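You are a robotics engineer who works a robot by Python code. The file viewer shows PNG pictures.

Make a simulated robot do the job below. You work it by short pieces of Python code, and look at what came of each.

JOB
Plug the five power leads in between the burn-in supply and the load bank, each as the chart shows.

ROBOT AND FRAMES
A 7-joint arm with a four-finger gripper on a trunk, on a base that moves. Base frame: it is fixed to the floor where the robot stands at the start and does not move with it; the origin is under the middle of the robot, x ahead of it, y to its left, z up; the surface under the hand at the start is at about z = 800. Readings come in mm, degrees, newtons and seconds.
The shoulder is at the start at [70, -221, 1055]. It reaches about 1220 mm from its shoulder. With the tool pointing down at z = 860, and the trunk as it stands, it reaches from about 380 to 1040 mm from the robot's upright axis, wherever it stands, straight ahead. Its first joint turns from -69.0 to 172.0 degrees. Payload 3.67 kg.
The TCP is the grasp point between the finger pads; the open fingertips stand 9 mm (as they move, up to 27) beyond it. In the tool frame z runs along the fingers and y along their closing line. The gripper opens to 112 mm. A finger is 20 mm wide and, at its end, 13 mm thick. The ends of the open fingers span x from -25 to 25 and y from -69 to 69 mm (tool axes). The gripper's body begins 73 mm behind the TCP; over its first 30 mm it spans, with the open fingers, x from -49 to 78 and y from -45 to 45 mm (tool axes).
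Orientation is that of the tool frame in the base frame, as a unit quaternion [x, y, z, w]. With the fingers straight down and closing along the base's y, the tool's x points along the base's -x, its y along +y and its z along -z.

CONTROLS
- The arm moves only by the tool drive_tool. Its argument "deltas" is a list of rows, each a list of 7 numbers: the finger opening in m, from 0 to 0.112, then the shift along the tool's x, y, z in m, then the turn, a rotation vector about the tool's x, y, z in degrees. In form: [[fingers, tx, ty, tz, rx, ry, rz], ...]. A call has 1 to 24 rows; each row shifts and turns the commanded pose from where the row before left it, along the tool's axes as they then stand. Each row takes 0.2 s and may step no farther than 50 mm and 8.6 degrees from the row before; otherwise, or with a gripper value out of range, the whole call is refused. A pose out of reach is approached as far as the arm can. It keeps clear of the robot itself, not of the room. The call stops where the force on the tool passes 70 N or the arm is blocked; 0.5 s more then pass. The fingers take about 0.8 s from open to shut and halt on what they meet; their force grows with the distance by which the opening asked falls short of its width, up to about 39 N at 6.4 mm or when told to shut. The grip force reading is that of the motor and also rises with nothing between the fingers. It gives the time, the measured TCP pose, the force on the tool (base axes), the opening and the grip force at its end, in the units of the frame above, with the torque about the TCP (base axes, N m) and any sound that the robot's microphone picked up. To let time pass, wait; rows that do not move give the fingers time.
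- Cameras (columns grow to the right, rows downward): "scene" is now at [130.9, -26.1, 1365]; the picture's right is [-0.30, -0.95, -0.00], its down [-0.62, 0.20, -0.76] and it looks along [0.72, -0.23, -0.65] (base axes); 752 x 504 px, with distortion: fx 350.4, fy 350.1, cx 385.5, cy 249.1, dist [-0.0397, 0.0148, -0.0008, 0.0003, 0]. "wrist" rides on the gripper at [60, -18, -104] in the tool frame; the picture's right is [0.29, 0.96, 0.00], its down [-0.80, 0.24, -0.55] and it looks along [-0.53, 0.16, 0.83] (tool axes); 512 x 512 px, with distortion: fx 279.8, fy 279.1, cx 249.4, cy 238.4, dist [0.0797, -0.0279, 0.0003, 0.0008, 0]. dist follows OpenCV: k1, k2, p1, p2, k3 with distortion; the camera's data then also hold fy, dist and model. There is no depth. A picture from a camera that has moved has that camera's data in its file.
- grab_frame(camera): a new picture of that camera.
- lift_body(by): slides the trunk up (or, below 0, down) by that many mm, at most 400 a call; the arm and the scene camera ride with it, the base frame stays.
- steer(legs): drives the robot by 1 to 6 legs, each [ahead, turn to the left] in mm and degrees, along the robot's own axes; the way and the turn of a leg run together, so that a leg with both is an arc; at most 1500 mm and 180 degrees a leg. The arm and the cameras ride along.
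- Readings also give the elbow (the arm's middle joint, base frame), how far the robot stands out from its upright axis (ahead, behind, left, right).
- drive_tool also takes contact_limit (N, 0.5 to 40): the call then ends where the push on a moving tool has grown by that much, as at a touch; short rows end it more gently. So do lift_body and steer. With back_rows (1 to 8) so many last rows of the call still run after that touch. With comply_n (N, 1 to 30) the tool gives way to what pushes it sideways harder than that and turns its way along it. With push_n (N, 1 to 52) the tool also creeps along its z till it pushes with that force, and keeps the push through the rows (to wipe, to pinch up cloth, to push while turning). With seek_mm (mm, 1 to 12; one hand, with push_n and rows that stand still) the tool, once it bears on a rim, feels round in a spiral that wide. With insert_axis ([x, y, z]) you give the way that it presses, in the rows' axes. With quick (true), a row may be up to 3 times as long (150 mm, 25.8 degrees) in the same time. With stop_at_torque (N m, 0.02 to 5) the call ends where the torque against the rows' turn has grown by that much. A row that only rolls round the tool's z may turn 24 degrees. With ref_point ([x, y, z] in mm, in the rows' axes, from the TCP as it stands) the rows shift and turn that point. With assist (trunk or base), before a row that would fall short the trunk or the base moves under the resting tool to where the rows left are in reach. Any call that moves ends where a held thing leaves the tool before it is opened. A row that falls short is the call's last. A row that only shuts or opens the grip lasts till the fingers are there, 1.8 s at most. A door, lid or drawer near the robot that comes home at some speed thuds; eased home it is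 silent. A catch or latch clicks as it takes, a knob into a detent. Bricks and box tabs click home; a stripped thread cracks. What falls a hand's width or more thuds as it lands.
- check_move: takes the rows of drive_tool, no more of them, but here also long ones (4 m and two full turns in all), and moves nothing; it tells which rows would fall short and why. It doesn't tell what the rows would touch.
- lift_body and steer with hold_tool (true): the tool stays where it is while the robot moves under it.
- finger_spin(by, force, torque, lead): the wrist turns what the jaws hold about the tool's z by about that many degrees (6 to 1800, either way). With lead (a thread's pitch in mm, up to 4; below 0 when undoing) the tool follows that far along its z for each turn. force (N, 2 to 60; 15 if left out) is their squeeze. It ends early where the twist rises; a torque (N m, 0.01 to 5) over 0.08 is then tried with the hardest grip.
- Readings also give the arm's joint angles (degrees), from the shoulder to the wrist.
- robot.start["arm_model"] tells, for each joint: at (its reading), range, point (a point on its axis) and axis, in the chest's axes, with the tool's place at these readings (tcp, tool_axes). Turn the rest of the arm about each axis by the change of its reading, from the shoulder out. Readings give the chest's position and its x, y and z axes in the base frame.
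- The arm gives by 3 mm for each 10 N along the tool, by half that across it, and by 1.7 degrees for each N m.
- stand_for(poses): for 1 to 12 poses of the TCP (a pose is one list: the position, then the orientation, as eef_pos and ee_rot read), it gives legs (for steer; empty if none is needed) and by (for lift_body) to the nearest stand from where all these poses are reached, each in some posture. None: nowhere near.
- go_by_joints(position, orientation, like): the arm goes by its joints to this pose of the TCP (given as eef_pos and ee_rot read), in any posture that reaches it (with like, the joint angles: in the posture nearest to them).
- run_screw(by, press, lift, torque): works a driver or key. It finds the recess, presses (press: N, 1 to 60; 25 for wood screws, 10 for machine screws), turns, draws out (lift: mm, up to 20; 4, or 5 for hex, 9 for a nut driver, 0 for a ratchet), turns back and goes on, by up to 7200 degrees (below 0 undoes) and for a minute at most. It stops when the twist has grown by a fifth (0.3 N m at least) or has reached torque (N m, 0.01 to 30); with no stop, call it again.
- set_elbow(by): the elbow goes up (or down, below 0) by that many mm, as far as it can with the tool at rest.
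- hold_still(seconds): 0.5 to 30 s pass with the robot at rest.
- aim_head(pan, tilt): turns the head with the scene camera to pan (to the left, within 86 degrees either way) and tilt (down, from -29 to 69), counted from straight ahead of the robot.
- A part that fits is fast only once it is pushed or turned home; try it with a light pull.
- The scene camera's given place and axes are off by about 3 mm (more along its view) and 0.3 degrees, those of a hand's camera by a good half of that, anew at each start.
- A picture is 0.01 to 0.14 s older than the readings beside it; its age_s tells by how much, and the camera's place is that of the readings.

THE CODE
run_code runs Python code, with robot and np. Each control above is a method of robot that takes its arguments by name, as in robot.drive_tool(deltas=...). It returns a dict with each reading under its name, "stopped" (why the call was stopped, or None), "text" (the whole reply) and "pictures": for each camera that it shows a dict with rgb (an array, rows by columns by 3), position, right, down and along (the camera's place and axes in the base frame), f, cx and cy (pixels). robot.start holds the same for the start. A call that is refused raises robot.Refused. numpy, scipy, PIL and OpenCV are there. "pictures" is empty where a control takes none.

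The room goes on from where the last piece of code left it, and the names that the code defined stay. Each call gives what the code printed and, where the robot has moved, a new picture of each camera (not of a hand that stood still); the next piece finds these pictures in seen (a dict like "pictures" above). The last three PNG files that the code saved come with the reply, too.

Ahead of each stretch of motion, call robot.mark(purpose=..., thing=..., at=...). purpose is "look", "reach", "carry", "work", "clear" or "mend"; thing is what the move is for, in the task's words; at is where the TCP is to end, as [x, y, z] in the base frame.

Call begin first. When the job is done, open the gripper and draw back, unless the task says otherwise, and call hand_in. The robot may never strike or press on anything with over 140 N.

Request:
begin()

```text
The code runs in /workdir/runs/start0.
time: 0.0
eef_pos: [618.9, -149.6, 1194.0]
ee_rot: [0.0, 1.0, -0.001, 0.0]
contact_force: [0.4, 0.6, -0.2]
ft_torque: [-0.02, -0.02, -0.02]
grip_width: 111.9
gripper_force: 0.2
joint angles: [169.6, 14.3, 21.0, 106.1, -18.1, -69.9, 25.4]
elbow: [195.1, -336.5, 1547.8]
trunk travel left (down, up): [-503.0, 337.0]
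robot x, y, heading: [0.9, 3.3, 0.0]
stands out: [680.0, 280.0, 300.0, 419.0]
chest position: [1.4, -0.0, 1054.8]
chest axes: [[1.0, 0.0, -0.0001], [0.0, 1.0, 0.0003], [0.0001, -0.0003, 1.0]]
head pan, tilt: [-17.6, 40.6]
at 0 s; pictures: scene, wrist
```

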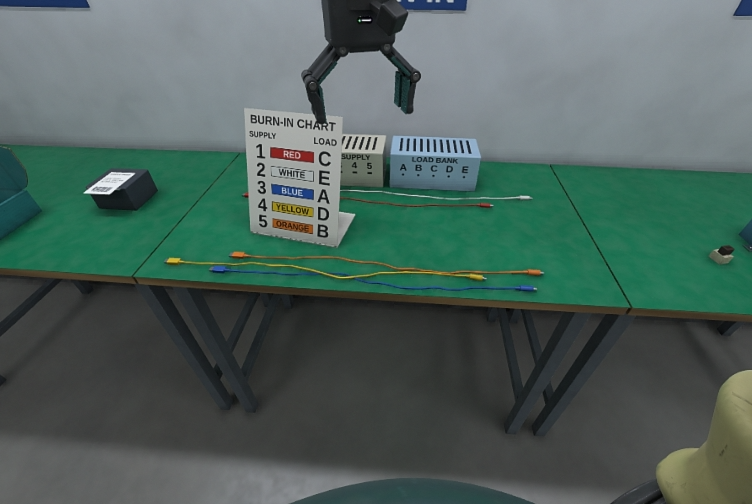

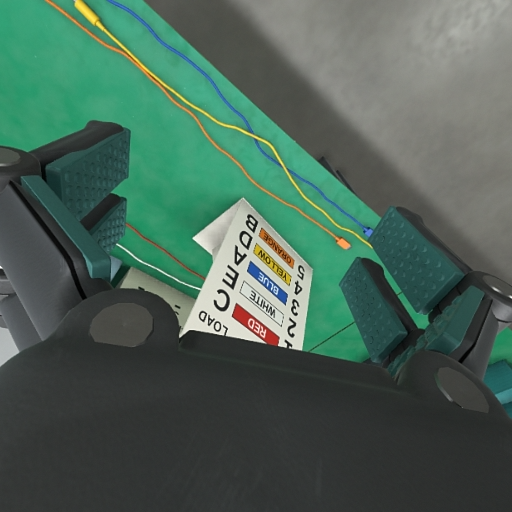

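```python
import cv2, json
from PIL import Image
s=robot.start
print({k:v for k,v in s.items() if k not in('pictures','text')})
for k,p in s['pictures'].items():
    print(k,{a:b for a,b in p.items() if a!='rgb'})
im=s['pictures']['scene']['rgb']
def crop(im,x0,y0,x1,y1,sc,name):
    c=im[y0:y1,x0:x1]
    c=cv2.resize(c,None,fx=sc,fy=sc,interpolation=cv2.INTER_CUBIC)
    Image.fromarray(c).save(name)
crop(im,220,90,560,260,4,'a.png')
crop(im,150,220,560,320,4,'b.png')
```

```text
{'stopped': None, 'time': 0.0, 'eef_pos': [618.9, -149.6, 1194.0], 'ee_rot': [0.0, 1.0, -0.001, 0.0], 'contact_force': [0.4, 0.6, -0.2], 'ft_torque': [-0.02, -0.02, -0.02], 'grip_width': 111.9, 'gripper_force': 0.2, 'joint angles': [169.6, 14.3, 21.0, 106.1, -18.1, -69.9, 25.4], 'elbow': [195.1, -336.5, 1547.8], 'trunk travel left (down, up)': [-503.0, 337.0], 'robot x, y, heading': [0.9, 3.3, 0.0], 'stands out': [680.0, 280.0, 300.0, 419.0], 'chest position': [1.4, -0.0, 1054.8], 'chest axes': [[1.0, 0.0, -0.0001], [0.0, 1.0, 0.0003], [0.0001, -0.0003, 1.0]], 'head pan, tilt': [-17.6, 40.6], 'arm_model': {'at': [169.6, 14.28, 21.0, 106.13, -18.07, -69.93, 25.36], 'range': [[-66.0, 170.0], [-23.0, 147.0], [-147.0, 147.0], [2.0, 144.0], [-164.0, 164.0], [-115.0, 115.0], [-172.0, 172.0]], 'point': [[69.9, -135.8, 0.1], [69.9, -221.1, 0.2], [97.1, -259.6, 148.9], [195.0, -336.6, 492.9], [341.0, -279.9, 472.8], [618.0, -148.7, 360.8], [618.1, -148.7, 305.8]], 'axis': [[0.0, -1.0, 0.0003], [0.9836, -0.0001, -0.1805], [0.1749, -0.2464, 0.9533], [-0.311, 0.9048, 0.2909], [0.8489, 0.4021, -0.3432], [0.4282, -0.9037, 0.0004], [0.0002, -0.0003, -1.0]], 'slides': [False, False, False, False, False, False, False], 'tcp': [618.1, -148.8, 139.3], 'tool_axes': [[-1.0, 0.0, -0.0002], [0.0, 1.0, -0.0003], [0.0002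, -0.0003, -1.0]]}}
scene {'position': array([ 130.9,  -26.1, 1365. ]), 'right': array([-3.031e-01, -9.530e-01, -3.000e-04]), 'down': array([-0.6199,  0.1973, -0.7595]), 'along': array([ 0.7238, -0.23  , -0.6505]), 'f': 350.4, 'cx': 385.5, 'cy': 249.1, 'fy': 350.1, 'dist': array([-0.0397,  0.0148, -0.0008,  0.0003,  0.    ]), 'model': 'radial', 'age_s': 0.077}
wrist {'position': array([ 560.1, -167.8, 1298.8]), 'right': array([-2.875e-01,  9.578e-01,  2.000e-04]), 'down': array([0.7965, 0.2389, 0.5554]), 'along': array([ 0.5318,  0.1599, -0.8317]), 'f': 279.8, 'cx': 249.4, 'cy': 238.4, 'fy': 279.1, 'dist': array([ 0.0797, -0.0279,  0.0003,  0.0008,  0.    ]), 'model': 'radial', 'age_s': 0.092}
at 0 s; pictures: a.png, b.png
```

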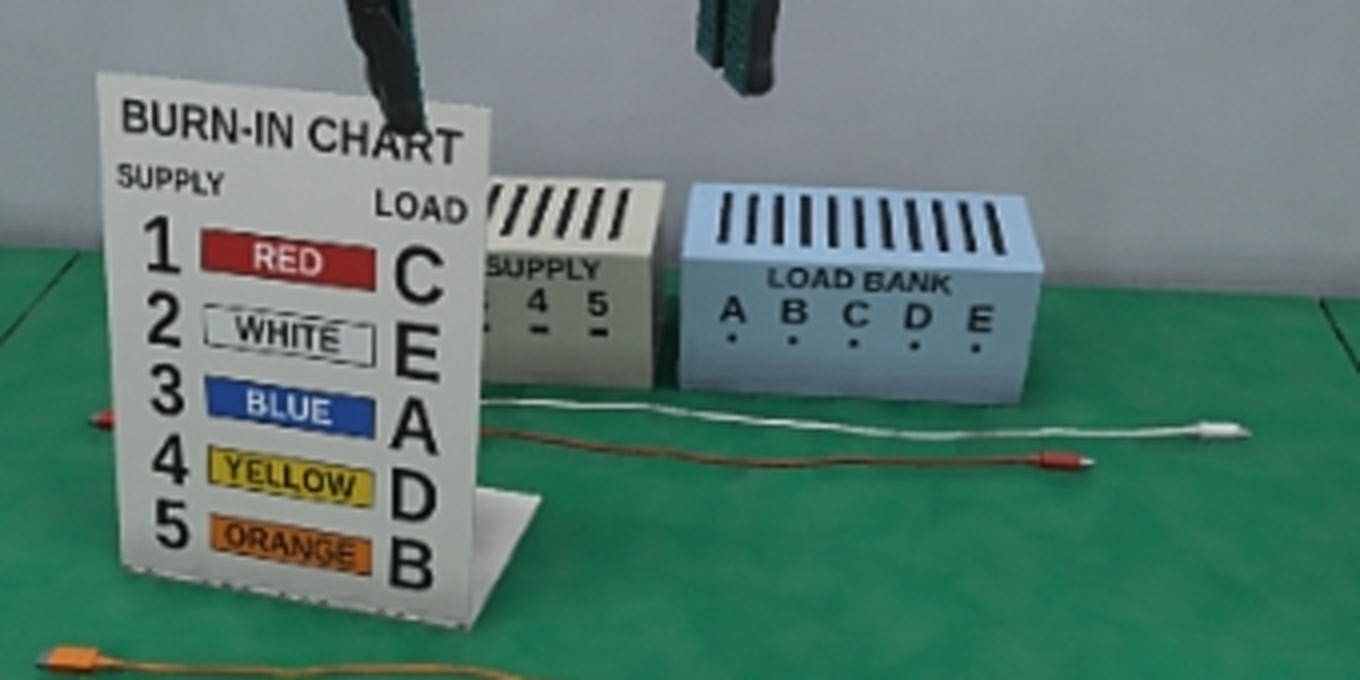

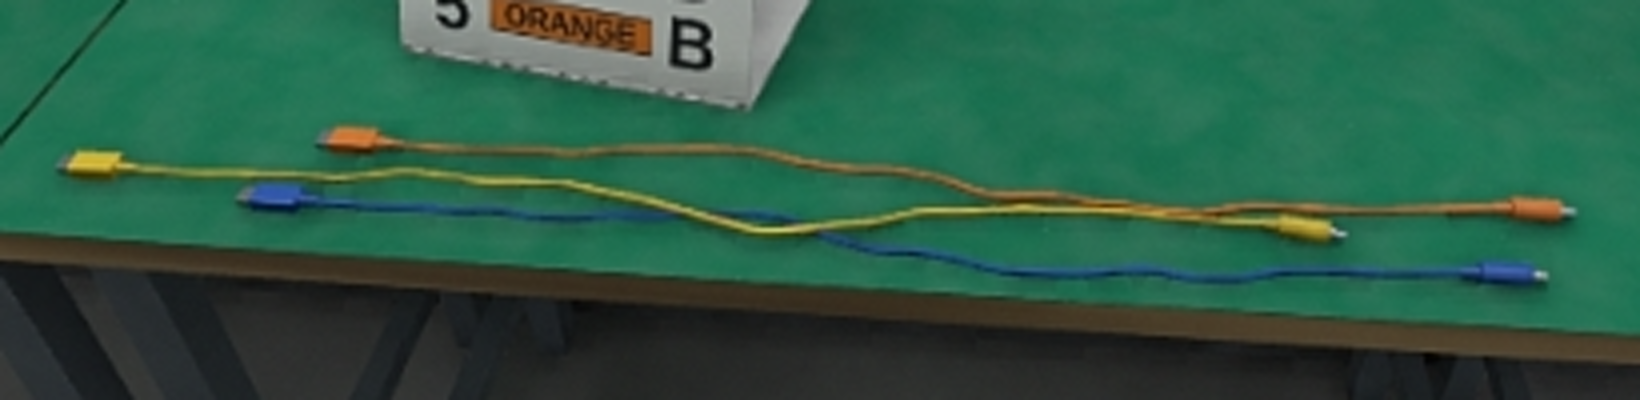

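```python
from scipy.spatial.transform import Rotation as R, Slerp
np.set_printoptions(precision=1,suppress=True,linewidth=160)
def Kof(p): return np.array([[p['f'],0,p['cx']],[0,p.get('fy',p['f']),p['cy']],[0,0,1.]])
def Rof(p): return np.array([p['right'],p['down'],p['along']]).T
def ray(p,uv):
    n=cv2.undistortPoints(np.array([[uv]],float),Kof(p),np.array(p['dist'],float))[0,0]
    d=Rof(p)@np.array([n[0],n[1],1.]); return np.array(p['position'],float),d/np.linalg.norm(d)
def onz(p,uv,z):
    o,d=ray(p,uv); return o+d*(z-o[2])/d[2]
def onplane(p,uv,p0,n):
    o,d=ray(p,uv); return o+d*np.dot(np.array(p0)-o,n)/np.dot(d,n)
def proj(p,X):
    X=np.atleast_2d(np.array(X,float)); Xc=(X-p['position'])@Rof(p)
    uv,_=cv2.projectPoints(Xc,np.zeros(3),np.zeros(3),Kof(p),np.array(p['dist'],float)); return uv[:,0]
def tri(obs):
    A=np.zeros((3,3));b=np.zeros(3);rs=[]
    for p,uv in obs:
        o,d=ray(p,uv);M=np.eye(3)-np.outer(d,d);A+=M;b+=M@o;rs.append((o,M))
    X=np.linalg.solve(A,b);return X,[round(float(np.linalg.norm(M@(X-o))),2) for o,M in rs]
S0=s['pictures']['scene'];W0=s['pictures']['wrist']
print('orange usb',tri([(S0,(238.5,254.5)),(W0,(342,243))]))
print('yellow barrel',tri([(S0,(476,277)),(W0,(87,11))]))
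print('chart br',tri([(S0,(337,246.8)),(W0,(244,198))]))
print('chart bl',tri([(S0,(250.5,232)),(W0,(313,268))]))
for n,uv in dict(oU=(238.5,254.5),yU=(173,260.5),bU=(219,269),oB=(534,272),yB=(476,277),bB=(526,288),wB=(524.5,197.5),rB=(485,205),rU=(246,194.5),
  chBL=(250.5,232),chBR=(337,246.8),chBack=(355,213.5),supBR=(383,186.5),supB=(341,185.5),lbBL=(390,187),lbBR=(475.5,190.5),edgeL=(135,277),edgeR=(630,308),backL=(240,153),backR=(551,164)).items():
    print(n,onz(S0,uv,803 if n[1] in 'UB' and len(n)==2 else 800))
```

```text
orange usb (array([827.4, 117.1, 814.5]), [3.23, 3.23])
yellow barrel (array([ 587.3, -379. ,  820.1]), [0.23, 0.23])
chart br (array([ 783.1, -110.8,  817.8]), [0.65, 0.65])
chart bl (array([906.8,  86.8, 816.1]), [3.71, 3.71])
oU [845.5 123.  803. ]
yU [870.8 275.4 803. ]
bU [805.8 166.9 803. ]
oB [ 574.9 -526.2  803. ]
yB [ 601.6 -390.4  803. ]
bB [ 537.4 -478.7  803. ]
wB [ 856.4 -694.1  803. ]
rB [ 856.1 -559.5  803. ]
rU [1128.1  102.   803. ]
chBL [934.1  93.4 800. ]
chBR [ 804.8 -113.   800. ]
chBack [ 932.5 -190.8  800. ]
supBR [1049.8 -309.9  800. ]
supB [1096.1 -185.6  800. ]
lbBL [1040.2 -329.9  800. ]
lbBR [ 940.7 -575.5  800. ]
edgeL [840.  354.5 800. ]
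edgeR [ 422.  -657.2  800. ]
backL [1443.2  121.2  800. ]
backR [1020.5 -917.5  800. ]
at 0 s; pictures: none, as the robot has not moved
```

```python
def avg(cam,n=6):
    ps=[]
    for i in range(n):
        r=robot.grab_frame(camera=cam); ps.append(r['pictures'][cam])
    p=dict(ps[-1]); p['rgb']=np.clip(np.mean([q['rgb'].astype(float) for q in ps],0)+.5,0,255).astype(np.uint8); return p
r=robot.grab_frame(camera='scene');print(r.keys(), r['text'])
S0=avg('scene');W0=avg('wrist')
ZT=816
a=onz(S0,(135,277),ZT);b=onz(S0,(630,308),ZT);d=a-b;th=np.degrees(np.arctan2(-d[0],d[1]));print(th)
TH=th
def setframe(t):
    global TH,RT
    TH=t;RT=R.from_euler('z',t,degrees=True).as_matrix()
setframe(th)
def T(X): return np.array(X,float)@RT
def B(X): return np.array(X,float)@RT.T
for n,uv in dict(oU=(238.5,254.5),yU=(173,260.5),bU=(219,269),oB=(534,272),yB=(476,277),bB=(526,288),wB=(524.5,197.5),rB=(485,205),rU=(246,194.5),
  chBL=(250.5,232),chBR=(337,246.8),chBack=(355,213.5),supBR=(383,186.5),supB=(341,185.5),lbBL=(390,187),lbBR=(475.5,190.5),edgeL=(135,277),edgeR=(630,308),backL=(240,153),backR=(551,164)).items():
    print(n,T(onz(S0,uv,ZT+4 if n[1] in 'UB' and len(n)==2 else ZT)))
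uF=T(onz(S0,(390,187),ZT))[0]
for n,uv in dict(A=(403,174.5),B=(418.2,175.2),C=(433.3,176),D=(448.7,176.5),E=(464,177),s5=(369.5,173),s4=(354.7,172.3),lbTL=(390.5,154),lbTR=(481,157.5)).items():
    print(n,T(onplane(S0,uv,B([uF,0,0]),RT[:,0])))
print('chart TR',T(onplane(S0,(342.5,117),onz(S0,(337,246.8),ZT),onz(S0,(337,246.8),ZT)-onz(S0,(250.5,232),ZT))))
print('chart TL',T(onplane(S0,(244.5,108),onz(S0,(250.5,232),ZT),onz(S0,(337,246.8),ZT)-onz(S0,(250.5,232),ZT))))
for n,uv in dict(leg1=(225,408),leg2=(252,411),leg3=(512,432),leg4=(541,434)).items(): print(n,T(onz(S0,uv,0)))
for z in (300,450,600,800,900): print(z,'chair',T(onz(S0,(660,465),z)),T(onz(S0,(725,378),z)),'teal',T(onz(S0,(420,479),z)))
crop(W0['rgb'],0,0,512,400,3,'a.png')
crop(S0['rgb'],0,0,752,504,2,'b.png')
```

```text
dict_keys(['stopped', 'text', 'taken', 'pictures']) taken
-22.44876892466841
oU [716.2 424.1 820. ]
yU [682.5 570.1 820. ]
bU [664.4 448.7 820. ]
oB [ 714.  -257.9  820. ]
yB [ 687.7 -126.3  820. ]
bB [ 662.9 -229.3  820. ]
wB [1028.6 -304.2  820. ]
rB [ 978.5 -183.6  820. ]
rU [977.2 510.  820. ]
chBL [807.9 431.2 816. ]
chBR [768.4 197.9 816. ]
chBack [911.9 175.4 816. ]
supBR [1061.5  111.9  816. ]
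supB [1056.9  240.7  816. ]
lbBL [1060.3   90.5  816. ]
lbBR [1062. -167.  816.]
edgeL [626.5 630.7 816. ]
edgeR [ 626.5 -432.9  816. ]
backL [1254.8  645.   816. ]
backR [1260.6 -444.6  816. ]
A [1060.3   52.3  860.2]
B [1060.3    7.5  860. ]
C [1060.3  -36.9  859.4]
D [1060.3  -81.8  860. ]
E [1060.3 -126.3  860.5]
s5 [1060.3  151.9  860.7]
s4 [1060.3  196.3  861.1]
lbTL [1060.3   89.9  923.7]
lbTR [1060.3 -164.7  923.9]
chart TR [ 870.7  180.5 1094.8]
chart TL [ 909.9  413.9 1095.8]
leg1 [702.1 711.2   0. ]
leg2 [700.8 599.9   0. ]
leg3 [ 705.7 -401.7    0. ]
leg4 [ 706.2 -509.1    0. ]
300 chair [ 519.6 -700.1  300. ] [  805.4 -1049.5   300. ] teal [436.6 -40.4 300. ]
450 chair [ 464.9 -597.8  450. ] [ 710.4 -898.   450. ] teal [393.6 -31.1 450. ]
600 chair [ 410.1 -495.6  600. ] [ 615.4 -746.6  600. ] teal [350.5 -21.8 600. ]
800 chair [ 337.1 -359.3  800. ] [ 488.8 -544.6  800. ] teal [293.1  -9.3 800. ]
900 chair [ 300.6 -291.1  900. ] [ 425.4 -443.7  900. ] teal [264.4  -3.1 900. ]
at 0 s; pictures: a.png, b.png
```

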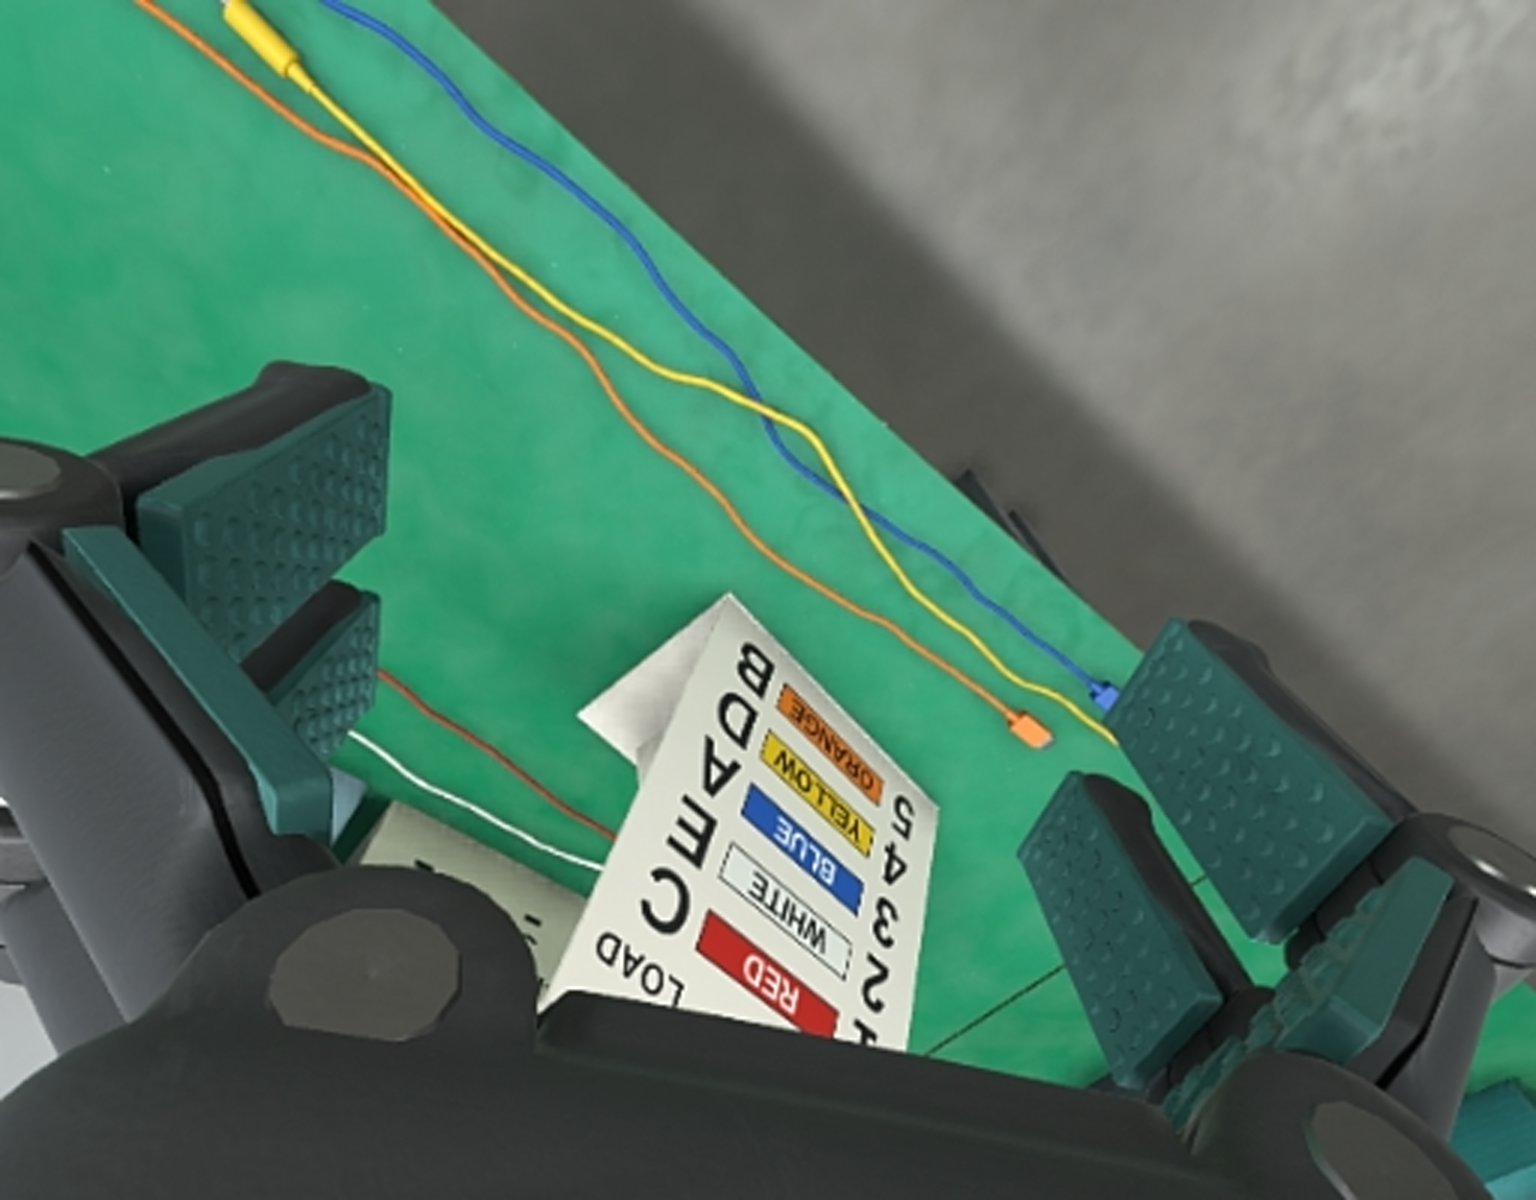

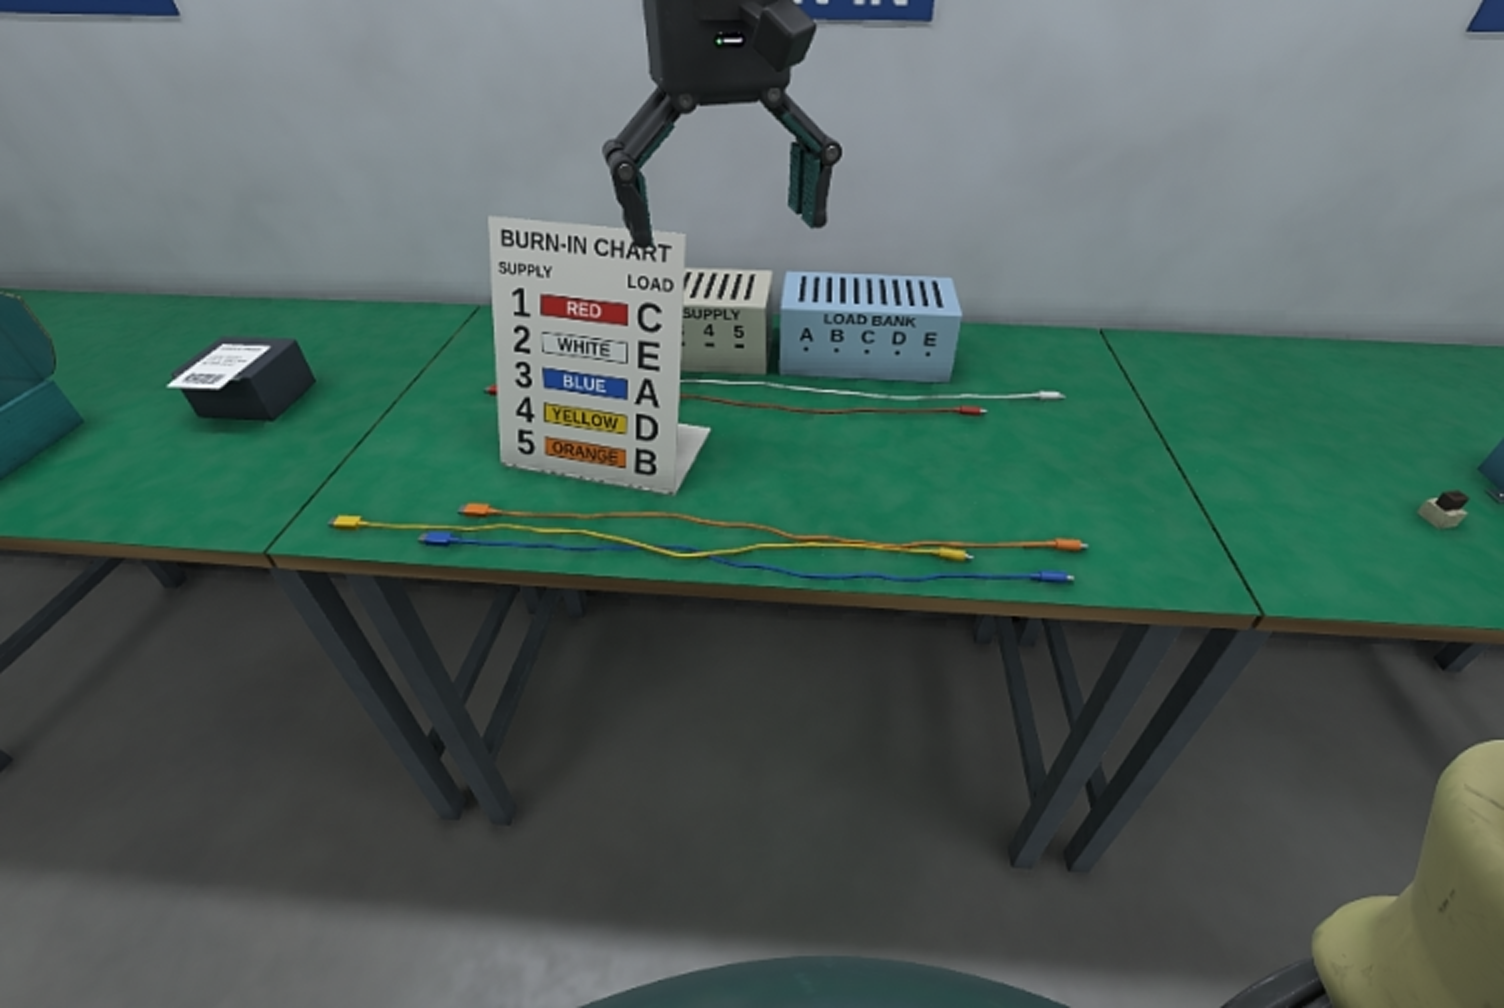

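```python
AM=s['arm_model'];Q0=np.array(AM['at']);PT=np.array(AM['point']);AX=np.array(AM['axis']);AX/=np.linalg.norm(AX,axis=1)[:,None];RG=np.array(AM['range'])
def fk(q):
    Rm=np.eye(3);t=np.zeros(3);pts=[];axs=[]
    for i in range(7):
        pts.append(Rm@PT[i]+t);axs.append(Rm@AX[i])
        Ri=R.from_rotvec(AX[i]*np.radians(q[i]-Q0[i])).as_matrix()
        t=Rm@(PT[i]-Ri@PT[i])+t;Rm=Rm@Ri
    return Rm@np.array(AM['tcp'])+t,Rm@np.array(AM['tool_axes']).T,np.array(pts),np.array(axs)
RD=np.diag([-1.,1,-1])
def Rtool(yaw,pitch=0,roll=0):
    # bench axes; yaw 0: tool -x along +u ; pitch>0: plug nose down ; roll about plug axis
    return R.from_euler('ZYX',[yaw,pitch,roll],degrees=True).as_matrix()@RD
def ik(p,Rm,q,it=80,up=0.0):
    q=np.array(q,float)
    for k in range(it):
        x,Rc,pts,axs=fk(q)
        e=np.r_[(p-x)/500,R.from_matrix(Rm@Rc.T).as_rotvec()]
        J=np.vstack([np.cross(axs,x-pts).T/500,axs.T])
        free=np.ones(7)
        for _ in range(3):
            Jf=J*free;Jp=Jf.T@np.linalg.inv(Jf@Jf.T+1e-4*np.eye(6))
            g=np.zeros(7);g[:3]=np.cross(axs[:3],pts[3]-pts[:3])[:,2]/500
            dq=Jp@e+(np.eye(7)-Jp@Jf)@(g*free)*(up if k<it-10 else 0)
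            n=np.abs(dq).max();dq*=min(1,0.2/max(n,1e-9))
            qn=q+np.degrees(dq);bad=(qn<RG[:,0])|(qn>RG[:,1])
            if not bad.any():break
            free[bad]=0
        q=np.clip(qn,RG[:,0],RG[:,1])
        if up==0 and np.linalg.norm(e)<1e-4:break
    return q,np.linalg.norm(e)*500
CH=np.array([[808,431,816],[768,198,816],[871,180,1096],[910,414,1096.]])
chpts=np.array([(CH[0]*a+CH[1]*(1-a))*(1-b)+(CH[3]*a+CH[2]*(1-a))*b for a in np.linspace(0,1,24) for b in np.linspace(0,1,28)])
def segd(a,b,P=chpts):
    t=np.clip((P-a)@(b-a)/((b-a)@(b-a)),0,1);return np.linalg.norm(P-a-t[:,None]*(b-a),axis=1).min()
tg=dict(wB=(1028,-285,845,-90),E=(1020,-126,883,0),rB=(978,-165,845,-90),A=(1020,52,883,0),s5=(1000,152,883,0),s3=(1000,241,883,0),s1=(1000,330,883,0),rU=(977,490,845,90),wU=(1020,370,845,90),yU=(682,550,845,90),oU=(716,405,845,90),bU=(664,430,845,90),mid=(690,100,900,60),yB=(688,-105,845,-90),bB=(663,-210,845,-90))
def evalstand(u,v,hd,zc):
    Rc=R.from_euler('z',hd,degrees=True).as_matrix();c=np.array([u,v,zc]);print('stand',u,v,hd,zc)
    for n,(a,b,z,yw) in tg.items():
        q,e=ik(Rc.T@(np.array([a,b,z])-c),Rc.T@Rtool(yw),Q0,up=0.3)
        x,Rm,pts,_=fk(q);P=pts@Rc.T+c
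        print(' ',n,q,round(e,1),'elbow',P[3],'chart d fore',round(segd(P[4],P[5])),'hand',round(segd(P[5],Rc@x+c)))
evalstand(277,115,22.4,1355)
evalstand(290,200,10,1355)
r=robot.check_move(deltas=[[0.03,-0.1,0,0.05,0,0,20]]);print(r)
```

```text
stand 277 115 22.4 1355
  wB [120.4  39.7 -19.   99.3  -6.  -13.7  74.9] 0.0 elbow [ 885.1 -242.6 1524.2] chart d fore 483 hand 492
  E [122.6  28.8 -11.6 108.  -25.3 -11.4  16.8] 0.0 elbow [ 893.9 -147.7 1568.5] chart d fore 340 hand 340
  rB [119.1  29.6 -15.2 110.4  -2.2  -4.6  81.6] 0.0 elbow [ 904.2 -152.7 1542. ] chart d fore 360 hand 362
  A [118.9  13.3  -2.9 106.9 -19.  -11.8  28. ] 0.0 elbow [ 897.9    0.6 1567.3] chart d fore 196 hand 196
  s5 [117.9   4.3   1.4 105.8 -15.1 -12.5  34. ] 0.0 elbow [ 880.1   82.8 1565.5] chart d fore 132 hand 132
  s3 [116.6  -2.8   4.4 100.5  -9.6 -16.3  36.1] 0.0 elbow [ 859.6  146.2 1555.1] chart d fore 117 hand 117
  s1 [115.   -9.4   6.5  93.4  -5.4 -21.3  38.7] 0.0 elbow [ 835.4  202.6 1538.5] chart d fore 101 hand 103
  rU [107.1 -19.5   9.6  76.3  -7.2 -30.  -40. ] 0.0 elbow [ 798.9  284.9 1463.9] chart d fore 73 hand 105
  wU [109.   -9.7   8.2  84.5 -11.2 -24.7 -45.6] 0.0 elbow [ 848.6  212.  1487.7] chart d fore 104 hand 119
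  yU [108.2 -22.   35.6  96.  -66.3 -30.   27.6] 0.0 elbow [ 769.2  310.8 1475. ] chart d fore 228 hand 176
  oU [116.4 -22.8  22.8 111.9 -75.8 -11.2  38. ] 0.0 elbow [ 750.7  302.9 1535.6] chart d fore 168 hand 91
  bU [114.5 -22.5  29.2 112.3 -85.5 -17.8  49.8] 0.0 elbow [ 754.4  305.8 1522.7] chart d fore 220 hand 145
  mid [119.4 -10.8   3.4 143.   -5.7  24.3 -21.4] 0.0 elbow [ 815.8  205.3 1574. ] chart d fore 192 hand 139
  yB [110.8  28.  -11.5 142.5  -2.4  34.3  84.3] 0.0 elbow [ 927.  -127.2 1483.7] chart d fore 321 hand 314
  bB [118.8  46.9 -24.6 141.4  -4.8  32.2  64.9] 0.0 elbow [ 868.  -302.9 1492. ] chart d fore 436 hand 422
stand 290 200 10 1355
  wB [115.   31.8 -13.1  92.   -2.  -19.1  67.7] 0.0 elbow [ 851.3 -211.2 1508.1] chart d fore 473 hand 492
  E [119.4  22.5  -6.6 102.8 -19.3 -15.2   5.8] 0.0 elbow [ 860.8 -129.9 1558.8] chart d fore 340 hand 340
  rB [116.4  23.  -10.9 105.   -0.4  -9.2  75. ] 0.0 elbow [ 869.2 -135.6 1534.5] chart d fore 357 hand 362
  A [117.6   7.5   0.7 104.  -17.2 -14.   20.3] 0.0 elbow [ 875.6   10.  1561.8] chart d fore 196 hand 196
  s5 [117.5  -1.2   4.6 104.4 -15.1 -13.6  28. ] 0.0 elbow [ 865.5   91.4 1562.7] chart d fore 131 hand 132
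  s3 [116.8  -8.6   7.6 100.3 -10.4 -16.5  31.1] 0.0 elbow [ 850.2  158.3 1554.4] chart d fore 116 hand 117
  s1 [115.9 -15.6   9.9  94.3  -6.3 -20.7  34.2] 0.0 elbow [ 829.6  219.  1540.8] chart d fore 101 hand 103
  rU [108.2 -22.9  17.3  79.6 -20.1 -28.9 -35.3] 0.0 elbow [ 815.4  283.7 1470.3] chart d fore 75 hand 105
  wU [110.  -16.5  11.1  85.9 -12.2 -23.8 -49.7] 0.0 elbow [ 842.3  229.3 1491.2] chart d fore 103 hand 119
  yU [104.7 -22.1  43.2 101.9 -83.1 -36.6  34.4] 0.0 elbow [ 815.9  290.5 1449.2] chart d fore 208 hand 176
  oU [114.8 -22.4  29.1 115.8 -95.6 -17.7  47.9] 0.0 elbow [ 797.1  282.6 1524.9] chart d fore 168 hand 91
  bU [ 111.   -21.1   35.7  116.9 -100.1  -26.5   53.7] 0.0 elbow [ 810.7  277.6 1498.9] chart d fore 212 hand 145
  mid [119.5 -11.7   3.5 142.9  -6.6  24.2 -32. ] 0.0 elbow [ 832.2  180.4 1574.2] chart d fore 191 hand 139
  yB [113.3  24.7 -12.  138.8  -3.7  27.8  76. ] 0.0 elbow [ 874.6 -149.1 1508. ] chart d fore 331 hand 314
  bB [119.2  38.7 -23.5 136.2  -9.7  24.1  64.7] 0.0 elbow [ 812.8 -274.1 1519.4] chart d fore 436 hand 422
{'stopped': None, 'text': 'every row is in reach', 'every row is in reach': '', 'pictures': {}}
at 0 s; pictures: scene, wrist
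```

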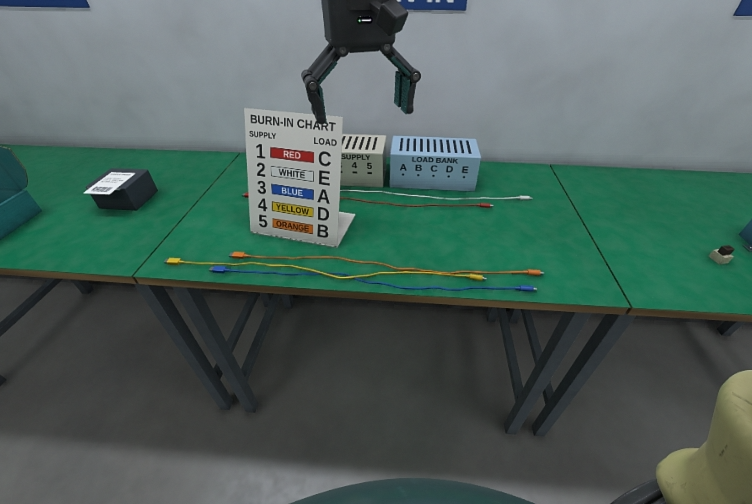

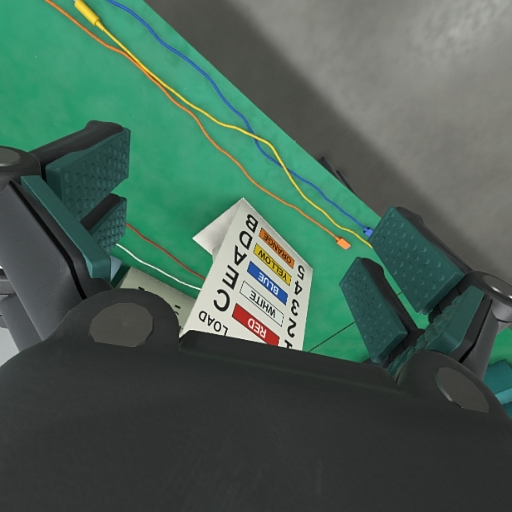

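```python
evalstand(220,300,20,1200)
evalstand(200,250,40,1200)
evalstand(240,330,10,1150)
def pose(n):
    a,b,z,yw=tg[n];return list(B([a,b,z]))+list(R.from_matrix(RT@Rtool(yw)).as_quat())
print(robot.stand_for(poses=[pose(n) for n in ['wB','E','s1','rU','yU','bU','yB','bB','mid']])['text'])
```

```text
stand 220 300 20 1200
  wB [133.8  42.7 -31.6  84.6  -2.2 -36.   60.5] 0.0 elbow [ 757.2 -130.3 1433.2] chart d fore 430 hand 492
  E [137.7  31.6 -26.9  98.6  -4.6 -30.6 -16.5] 0.0 elbow [ 756.8  -44.9 1499.3] chart d fore 322 hand 340
  rB [137.4  35.3 -29.8 101.4  -4.2 -25.6  69. ] 0.0 elbow [ 754.5  -76.1 1483.4] chart d fore 341 hand 362
  A [135.   20.8 -16.  104.8  -5.9 -26.8  -0.7] 0.0 elbow [ 771.5   58.8 1516.7] chart d fore 187 hand 196
  s5 [134.3  14.4  -9.9 108.1  -6.5 -24.7   8.7] 0.0 elbow [ 768.7  120.7 1525.5] chart d fore 125 hand 132
  s3 [132.6   8.4  -4.6 106.5  -5.2 -25.7  15.5] 0.0 elbow [ 767.   180.1 1521.3] chart d fore 111 hand 117
  s1 [130.8   2.4   0.2 103.   -3.7 -27.8  21.5] 0.0 elbow [ 760.8  238.2 1512. ] chart d fore 97 hand 103
  rU [124.7  -7.1   8.6  94.6  -6.  -30.  -54.1] 0.0 elbow [ 754.8  333.8 1464. ] chart d fore 74 hand 105
  wU [125.3   1.6   3.1  96.9  -7.2 -28.6 -63.3] 0.0 elbow [ 784.3  256.4 1470.6] chart d fore 94 hand 119
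  yU [136.1 -19.6  26.6 121.2 -24.8 -13.  -13.6] 0.0 elbow [ 634.2  417.3 1526.7] chart d fore 242 hand 176
  oU [135.9 -10.   15.6 131.8 -48.6  -5.1  -3.5] 0.0 elbow [ 684.6  340.1 1542.4] chart d fore 168 hand 91
  bU [138.2 -16.8  19.7 134.5 -50.2  -1.7   5.8] 0.0 elbow [ 639.9  389.8 1545.6] chart d fore 220 hand 145
  mid [153.7  57.6  -2.4 140.5 -90.8 -48.3  16.8] 64.3 elbow [ 657.8 -244.2 1432.5] chart d fore 139 hand 107
  yB [ -22.6  140.1  134.7  139.5 -114.6   -9.1  167.9] 0.0 elbow [ 642.8 -157.8 1542.8] chart d fore 332 hand 314
  bB [-14.6 137.  119.2 133.4 -71.8  -6.1 112.7] 0.0 elbow [ 591.8 -202.2 1542.5] chart d fore 437 hand 422
stand 200 250 40 1200
  wB [-10.1 121.5 117.8  88.9 -24.  -35.5  74.4] 0.0 elbow [ 737.2 -188.5 1437.7] chart d fore 456 hand 492
  E [-17.3 131.5 130.2 103.1 -27.5 -30.4   0.3] 0.0 elbow [ 749.  -110.4 1502.1] chart d fore 334 hand 340
  rB [-13.6 128.1 123.8 105.5 -31.7 -26.1  89.7] 0.0 elbow [ 739.4 -144.5 1484.1] chart d fore 355 hand 362
  A [ 48.3  99.  115.4 109.8 -89.7 -73.   52.2] 0.0 elbow [ 709.5 -288.3 1244.3] chart d fore 197 hand 196
  s5 [142.7  28.6 -26.6 113.2 -10.7 -21.6  11.8] 0.0 elbow [ 793.   115.6 1537.5] chart d fore 127 hand 132
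  s3 [138.7  22.8 -19.7 111.7  -7.9 -22.4  17.6] 0.0 elbow [ 792.1  180.2 1534.3] chart d fore 113 hand 117
  s1 [135.3  17.2 -13.5 108.4  -5.6 -24.5  23.4] 0.0 elbow [ 785.7  241.  1526.2] chart d fore 99 hand 103
  rU [126.9   9.1  -2.2 100.1  -8.1 -26.6 -51.3] 0.0 elbow [ 780.5  339.4 1479.4] chart d fore 78 hand 105
  wU [129.4  17.8  -8.9 102.5  -9.7 -25.1 -60.6] 0.0 elbow [ 810.8  259.3 1485.7] chart d fore 98 hand 119
  yU [134.   -6.9  14.  124.8 -30.7 -10.5  -5.2] 0.0 elbow [ 652.8  433.9 1532.7] chart d fore 242 hand 176
  oU [135.7  -1.    0.7 135.8 -56.7   0.2   7.8] 0.0 elbow [ 688.2  383.  1546.5] chart d fore 168 hand 91
  bU [136.4  -8.6   5.  138.1 -49.5   3.6   8.9] 0.0 elbow [ 635.5  432.1 1547. ] chart d fore 220 hand 145
  mid [ 144.2  128.    39.6  141.7 -107.7 -112.8    5.3] 85.4 elbow [ 550.6 -298.1  939. ] chart d fore 125 hand 104
  yB [   2.   134.6  101.3  142.1 -123.   -12.   171.7] 0.0 elbow [ 646.  -180.1 1540.1] chart d fore 332 hand 314
  bB [  4.6 135.7  86.9 135.3 -82.5  -2.4 120.3] 0.0 elbow [ 623.1 -191.4 1545.8] chart d fore 437 hand 422
stand 240 330 10 1150
  wB [131.4  33.4 -25.4  82.8  -0.6 -40.7  59.4] 0.0 elbow [ 735.1 -111.3 1406.7] chart d fore 414 hand 492
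  E [137.   23.  -20.7  96.8  -2.6 -35.6 -18.4] 0.0 elbow [ 727.1  -27.  1473.5] chart d fore 314 hand 340
  rB [136.4  25.9 -23.9 100.1  -1.1 -30.6  66.3] 0.0 elbow [ 726.   -53.4 1461.1] chart d fore 332 hand 362
  A [136.6  12.6 -10.5 103.4  -3.3 -31.8  -3.4] 0.0 elbow [ 736.4   71.2 1493. ] chart d fore 182 hand 196
  s5 [137.    6.6  -4.4 106.9  -3.6 -29.8   5.5] 0.0 elbow [ 731.   128.6 1503. ] chart d fore 120 hand 132
  s3 [136.    1.1   1.1 105.4  -3.  -30.6  12.6] 0.0 elbow [ 730.3  182.8 1498.9] chart d fore 107 hand 117
  s1 [134.8  -4.5   6.  102.2  -2.1 -32.5  19.2] 0.0 elbow [ 726.8  236.3 1489.6] chart d fore 94 hand 103
  rU [129.8 -14.1  14.3  94.5  -3.9 -33.9 -56.8] 0.0 elbow [ 725.9  329.  1444.4] chart d fore 70 hand 105
  wU [129.4  -5.9   8.2  96.5  -4.7 -32.8 -66.3] 0.0 elbow [ 752.8  255.8 1450.3] chart d fore 88 hand 119
  yU [144.2 -22.7  35.5 122.3 -16.8 -17.1 -22.9] 0.0 elbow [ 604.5  393.5 1515.1] chart d fore 242 hand 176
  oU [142.7 -11.8  24.3 132.5 -32.9 -10.7 -21.3] 0.0 elbow [ 654.3  301.4 1532.5] chart d fore 168 hand 91
  bU [144.9 -16.   29.7 135.5 -37.2  -8.4 -10.1] 0.0 elbow [ 624.9  336.5 1537.1] chart d fore 220 hand 145
  mid [152.4  51.6   9.1 140.5 -80.4 -50.5   8.8] 58.2 elbow [ 598.2 -241.5 1423.8] chart d fore 146 hand 110
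  yB [-21.2 146.7 144.  139.2 -73.2 -12.1 126.4] 0.0 elbow [ 578.  -142.8 1533.6] chart d fore 332 hand 314
  bB [-15.  142.9 130.1 133.  -50.3 -13.3  91.1] 0.0 elbow [ 529.8 -184.4 1528.3] chart d fore 436 hand 422
legs: [[0.0, 33.7], [270.4, 0.0], [0.0, -33.7]]
by: 0.0
at 0 s; pictures: scene, wrist
```

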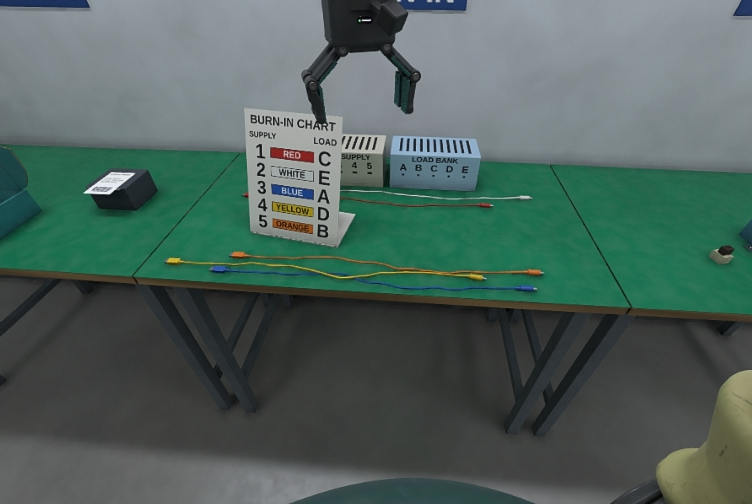

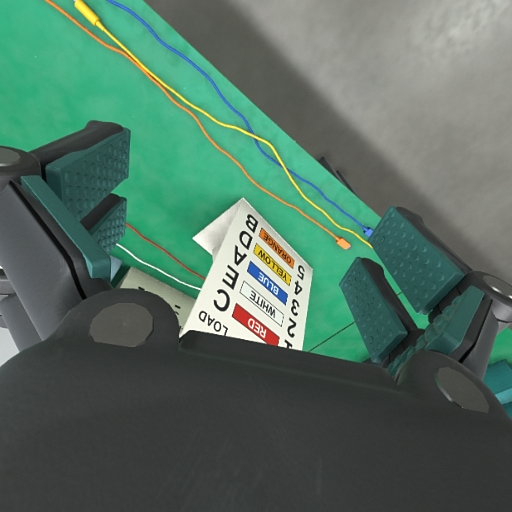

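```python
Qn=np.array([132,15,-10,100,-5,-30,5.])
def evalstand(u,v,hd,zc):
    Rc=R.from_euler('z',hd,degrees=True).as_matrix();c=np.array([u,v,zc]);print('stand',u,v,hd,zc,'shoulder',Rc@PT[1]+c)
    for n,(a,b,z,yw) in tg.items():
        q,e=ik(Rc.T@(np.array([a,b,z])-c),Rc.T@Rtool(yw),Qn,up=0.3)
        x,Rm,pts,_=fk(q);P=pts@Rc.T+c
        print(' ',n,q,round(e,1),'elbow',P[3],'chart d fore',round(segd(P[4],P[5])),'hand',round(segd(P[5],Rc@x+c)))
evalstand(150,280,20,1205)
evalstand(200,330,5,1205)
from scipy.optimize import least_squares
def arcs(legs,x=0,y=0,h=0):
    for L,a in legs:
        a=np.radians(a);c=L*np.sinc(a/2/np.pi);x+=c*np.cos(h+a/2);y+=c*np.sin(h+a/2);h+=a
    return np.array([x,y,np.degrees(h)])
goal=np.r_[B([150,280,0])[:2],20+TH]
sol=least_squares(lambda p:arcs([[p[0],p[1]],[p[0],p[2]]])-goal,[150,60,-60]).x;print(goal,sol)
print(T(onz(S0,(0,503),0)),T(onz(S0,(280,503),0)))
```

```text
stand 150 280 20 1205 shoulder [ 291.3   96.1 1205.2]
  wB [125.5  40.9 -26.   74.4   1.3 -41.7  61.9] 0.0 elbow [ 722.3 -122.3 1400.9] chart d fore 417 hand 492
  E [130.9  30.  -22.8  88.4  -0.8 -36.2 -16.3] 0.0 elbow [ 719.9  -37.4 1470.3] chart d fore 315 hand 340
  rB [130.2  32.2 -26.1  92.    3.1 -31.1  66.8] 0.0 elbow [ 720.4  -57.  1458.5] chart d fore 332 hand 362
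  A [129.3  18.8 -14.3  93.9  -0.6 -33.   -3. ] 0.0 elbow [ 728.7   67.6 1487.4] chart d fore 181 hand 196
  s5 [129.1  12.3  -9.5  97.   -0.4 -31.    4.8] 0.0 elbow [ 722.1  128.8 1496.9] chart d fore 119 hand 132
  s3 [127.5   6.7  -5.1  95.   -0.1 -32.3  11.6] 0.0 elbow [ 718.6  183.3 1490.8] chart d fore 105 hand 117
  s1 [125.7   1.3  -1.1  91.1   0.2 -34.6  18.1] 0.0 elbow [ 712.5  235.7 1478.9] chart d fore 92 hand 103
  rU [119.5  -7.7   6.   82.1  -2.4 -37.2 -58.4] 0.0 elbow [ 704.2  324.4 1427. ] chart d fore 66 hand 105
  wU [120.1   0.6   1.6  84.4  -2.9 -35.8 -67.3] 0.0 elbow [ 732.8  252.1 1434.4] chart d fore 83 hand 119
  yU [133.2 -19.4  21.6 112.9 -10.8 -17.7 -31.2] 0.0 elbow [ 582.9  399.6 1512.9] chart d fore 242 hand 176
  oU [133.4  -8.3  13.1 122.9 -21.7 -10.7 -33.7] 0.0 elbow [ 636.6  310.4 1531.7] chart d fore 168 hand 91
  bU [135.  -12.9  17.  126.2 -23.5  -8.1 -25.8] 0.0 elbow [ 606.9  345.4 1536.9] chart d fore 220 hand 145
  mid [145.1  12.9 -15.2 140.6 -32.2  -3.  -27.6] 0.0 elbow [ 632.5   86.6 1599.2] chart d fore 197 hand 139
  yB [145.   30.7 -37.  133.2  23.3  -1.7  40.1] 0.0 elbow [ 646.2  -77.7 1545.2] chart d fore 332 hand 314
  bB [150.9  37.3 -49.7 128.6  16.8  -5.8  34.3] 0.0 elbow [ 607.5 -147.4 1540.5] chart d fore 436 hand 422
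stand 200 330 5 1205 shoulder [ 288.9  115.8 1205.2]
  wB [119.1  29.5 -16.2  72.    1.2 -43.   60.8] 0.0 elbow [ 718.4 -112.8 1392.4] chart d fore 411 hand 492
  E [126.4  19.5 -13.2  86.9  -0.9 -37.1 -17.7] 0.0 elbow [ 716.8  -28.8 1465.5] chart d fore 313 hand 340
  rB [125.3  21.7 -16.4  90.4   2.8 -32.1  65.8] 0.0 elbow [ 716.5  -49.2 1453.7] chart d fore 329 hand 362
  A [127.    8.3  -5.7  93.2  -0.7 -33.3  -4.4] 0.0 elbow [ 726.6   75.2 1485.4] chart d fore 180 hand 196
  s5 [128.    1.9  -1.1  96.8  -0.6 -31.2   3.4] 0.0 elbow [ 720.9  136.  1496.4] chart d fore 119 hand 132
  s3 [127.4  -3.9   3.1  95.2  -0.2 -32.2  10.2] 0.0 elbow [ 718.1  190.7 1491.4] chart d fore 105 hand 117
  s1 [126.5  -9.5   7.   91.7   0.1 -34.2  16.7] 0.0 elbow [ 712.5  243.6 1480.8] chart d fore 92 hand 103
  rU [121.7 -19.3  13.4  83.5  -2.6 -36.3 -59.6] 0.0 elbow [ 705.4  332.7 1431.6] chart d fore 68 hand 105
  wU [121.1 -11.    8.7  85.2  -3.1 -35.3 -68.6] 0.0 elbow [ 733.1  259.7 1437. ] chart d fore 83 hand 119
  yU [133.7 -22.9  35.6 114.7 -37.1 -19.5  -9.5] 0.0 elbow [ 629.2  368.1 1509. ] chart d fore 242 hand 176
  oU [135.7 -17.5  22.6 124.2 -24.   -9.9 -33.3] 0.0 elbow [ 640.3  316.8 1533.6] chart d fore 168 hand 91
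  bU [138.3 -21.9  27.  127.6 -26.   -7.  -25.1] 0.0 elbow [ 610.8  354.2 1538.9] chart d fore 220 hand 145
  mid [143.5   6.   -5.  140.3 -33.3  -3.3 -29.3] 0.0 elbow [ 629.5   87.5 1598.9] chart d fore 197 hand 139
  yB [139.4  22.5 -25.6 131.8  21.6  -3.   39.9] 0.0 elbow [ 639.8  -68.2 1544. ] chart d fore 332 hand 314
  bB [142.9  30.  -36.  126.7  14.6  -7.3  34.9] 0.0 elbow [ 600.6 -136.7 1538.1] chart d fore 436 hand 422
[245.6 201.5  -2.4] [172.9  80.  -82.4]
[ 331.9 1314.6    0. ] [412.8 397.3   0. ]
at 0 s; pictures: none, as the robot has not moved
```

```python
robot.mark(purpose='look',thing='floor on the way to the bench',at=s['eef_pos'])
r=robot.aim_head(pan=50,tilt=62);print(r['text'])
```

```text
time: 1.8
eef_pos: [618.9, -149.6, 1194.0]
ee_rot: [0.0, 1.0, -0.001, 0.0]
contact_force: [1.1, -0.7, 0.8]
ft_torque: [0.0, 0.0, 0.0]
grip_width: 111.9
gripper_force: 0.0
joint angles: [169.6, 14.3, 21.0, 106.1, -18.1, -69.9, 25.4]
elbow: [195.1, -336.5, 1547.8]
trunk travel left (down, up): [-503.0, 337.0]
robot x, y, heading: [0.9, 3.3, 0.0]
stands out: [680.0, 280.0, 300.0, 419.0]
chest position: [1.4, -0.0, 1054.8]
chest axes: [[1.0, 0.0, -0.0001], [0.0, 1.0, 0.0003], [0.0001, -0.0003, 1.0]]
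head pan, tilt: [50.0, 62.0]
at 2 s; pictures: scene, wrist
```

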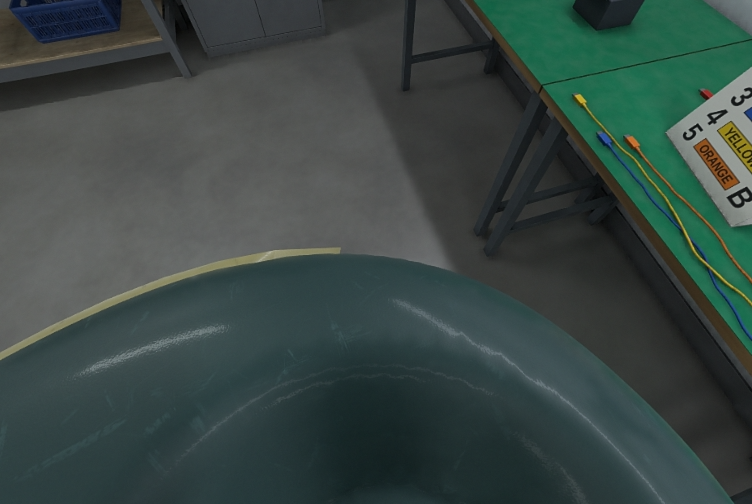

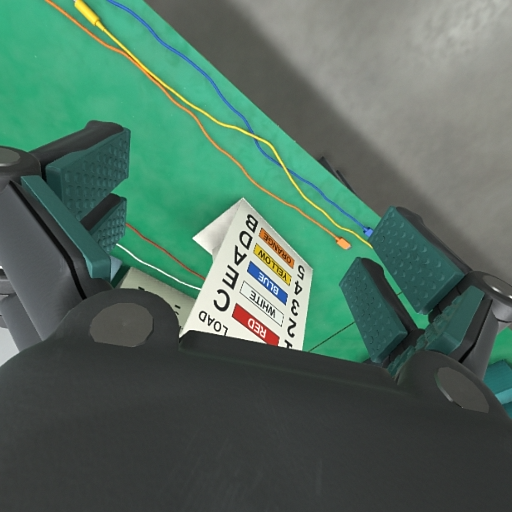

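```python
S1=avg('scene')
goal=np.r_[B([150,290,0])[:2],20+TH]
sol=least_squares(lambda p:arcs([[70,p[1]],[p[0],0],[70,p[2]]])-goal,[150,40,-40]).x;print(goal,sol)
robot.mark(purpose='reach',thing='power leads on the bench',at=[862,35,1314])
robot.aim_head(pan=-32,tilt=42)
r=robot.lift_body(by=120)
r=robot.steer(legs=[[70,float(sol[1])],[float(sol[0]),0],[70,float(sol[2])]]);print(r['text'])
S2=avg('scene');W2=avg('wrist')
crop(S2['rgb'],0,0,752,504,2,'a.png');crop(W2['rgb'],0,0,512,400,3,'b.png')
```

```text
[249.4 210.7  -2.4] [199.5  50.6 -53.1]
time: 12.5
eef_pos: [864.4, 60.5, 1312.9]
ee_rot: [0.008, 1.0, -0.001, 0.0]
contact_force: [-0.2, 0.3, 0.1]
ft_torque: [0.01, -0.02, 0.0]
grip_width: 111.9
gripper_force: 0.1
joint angles: [169.6, 14.2, 20.9, 106.1, -18.0, -69.9, 25.2]
elbow: [437.0, -118.6, 1670.2]
trunk travel left (down, up): [-623.0, 217.0]
robot x, y, heading: [249.9, 220.6, -0.7]
stands out: [680.0, 280.0, 300.0, 419.0]
chest position: [248.4, 219.9, 1174.6]
chest axes: [[0.9999, -0.0151, -0.0002], [0.0151, 0.9999, 0.0006], [0.0002, -0.0006, 1.0]]
head pan, tilt: [-31.9, 42.1]
at 12 s; pictures: scene, wrist, a.png, b.png
```

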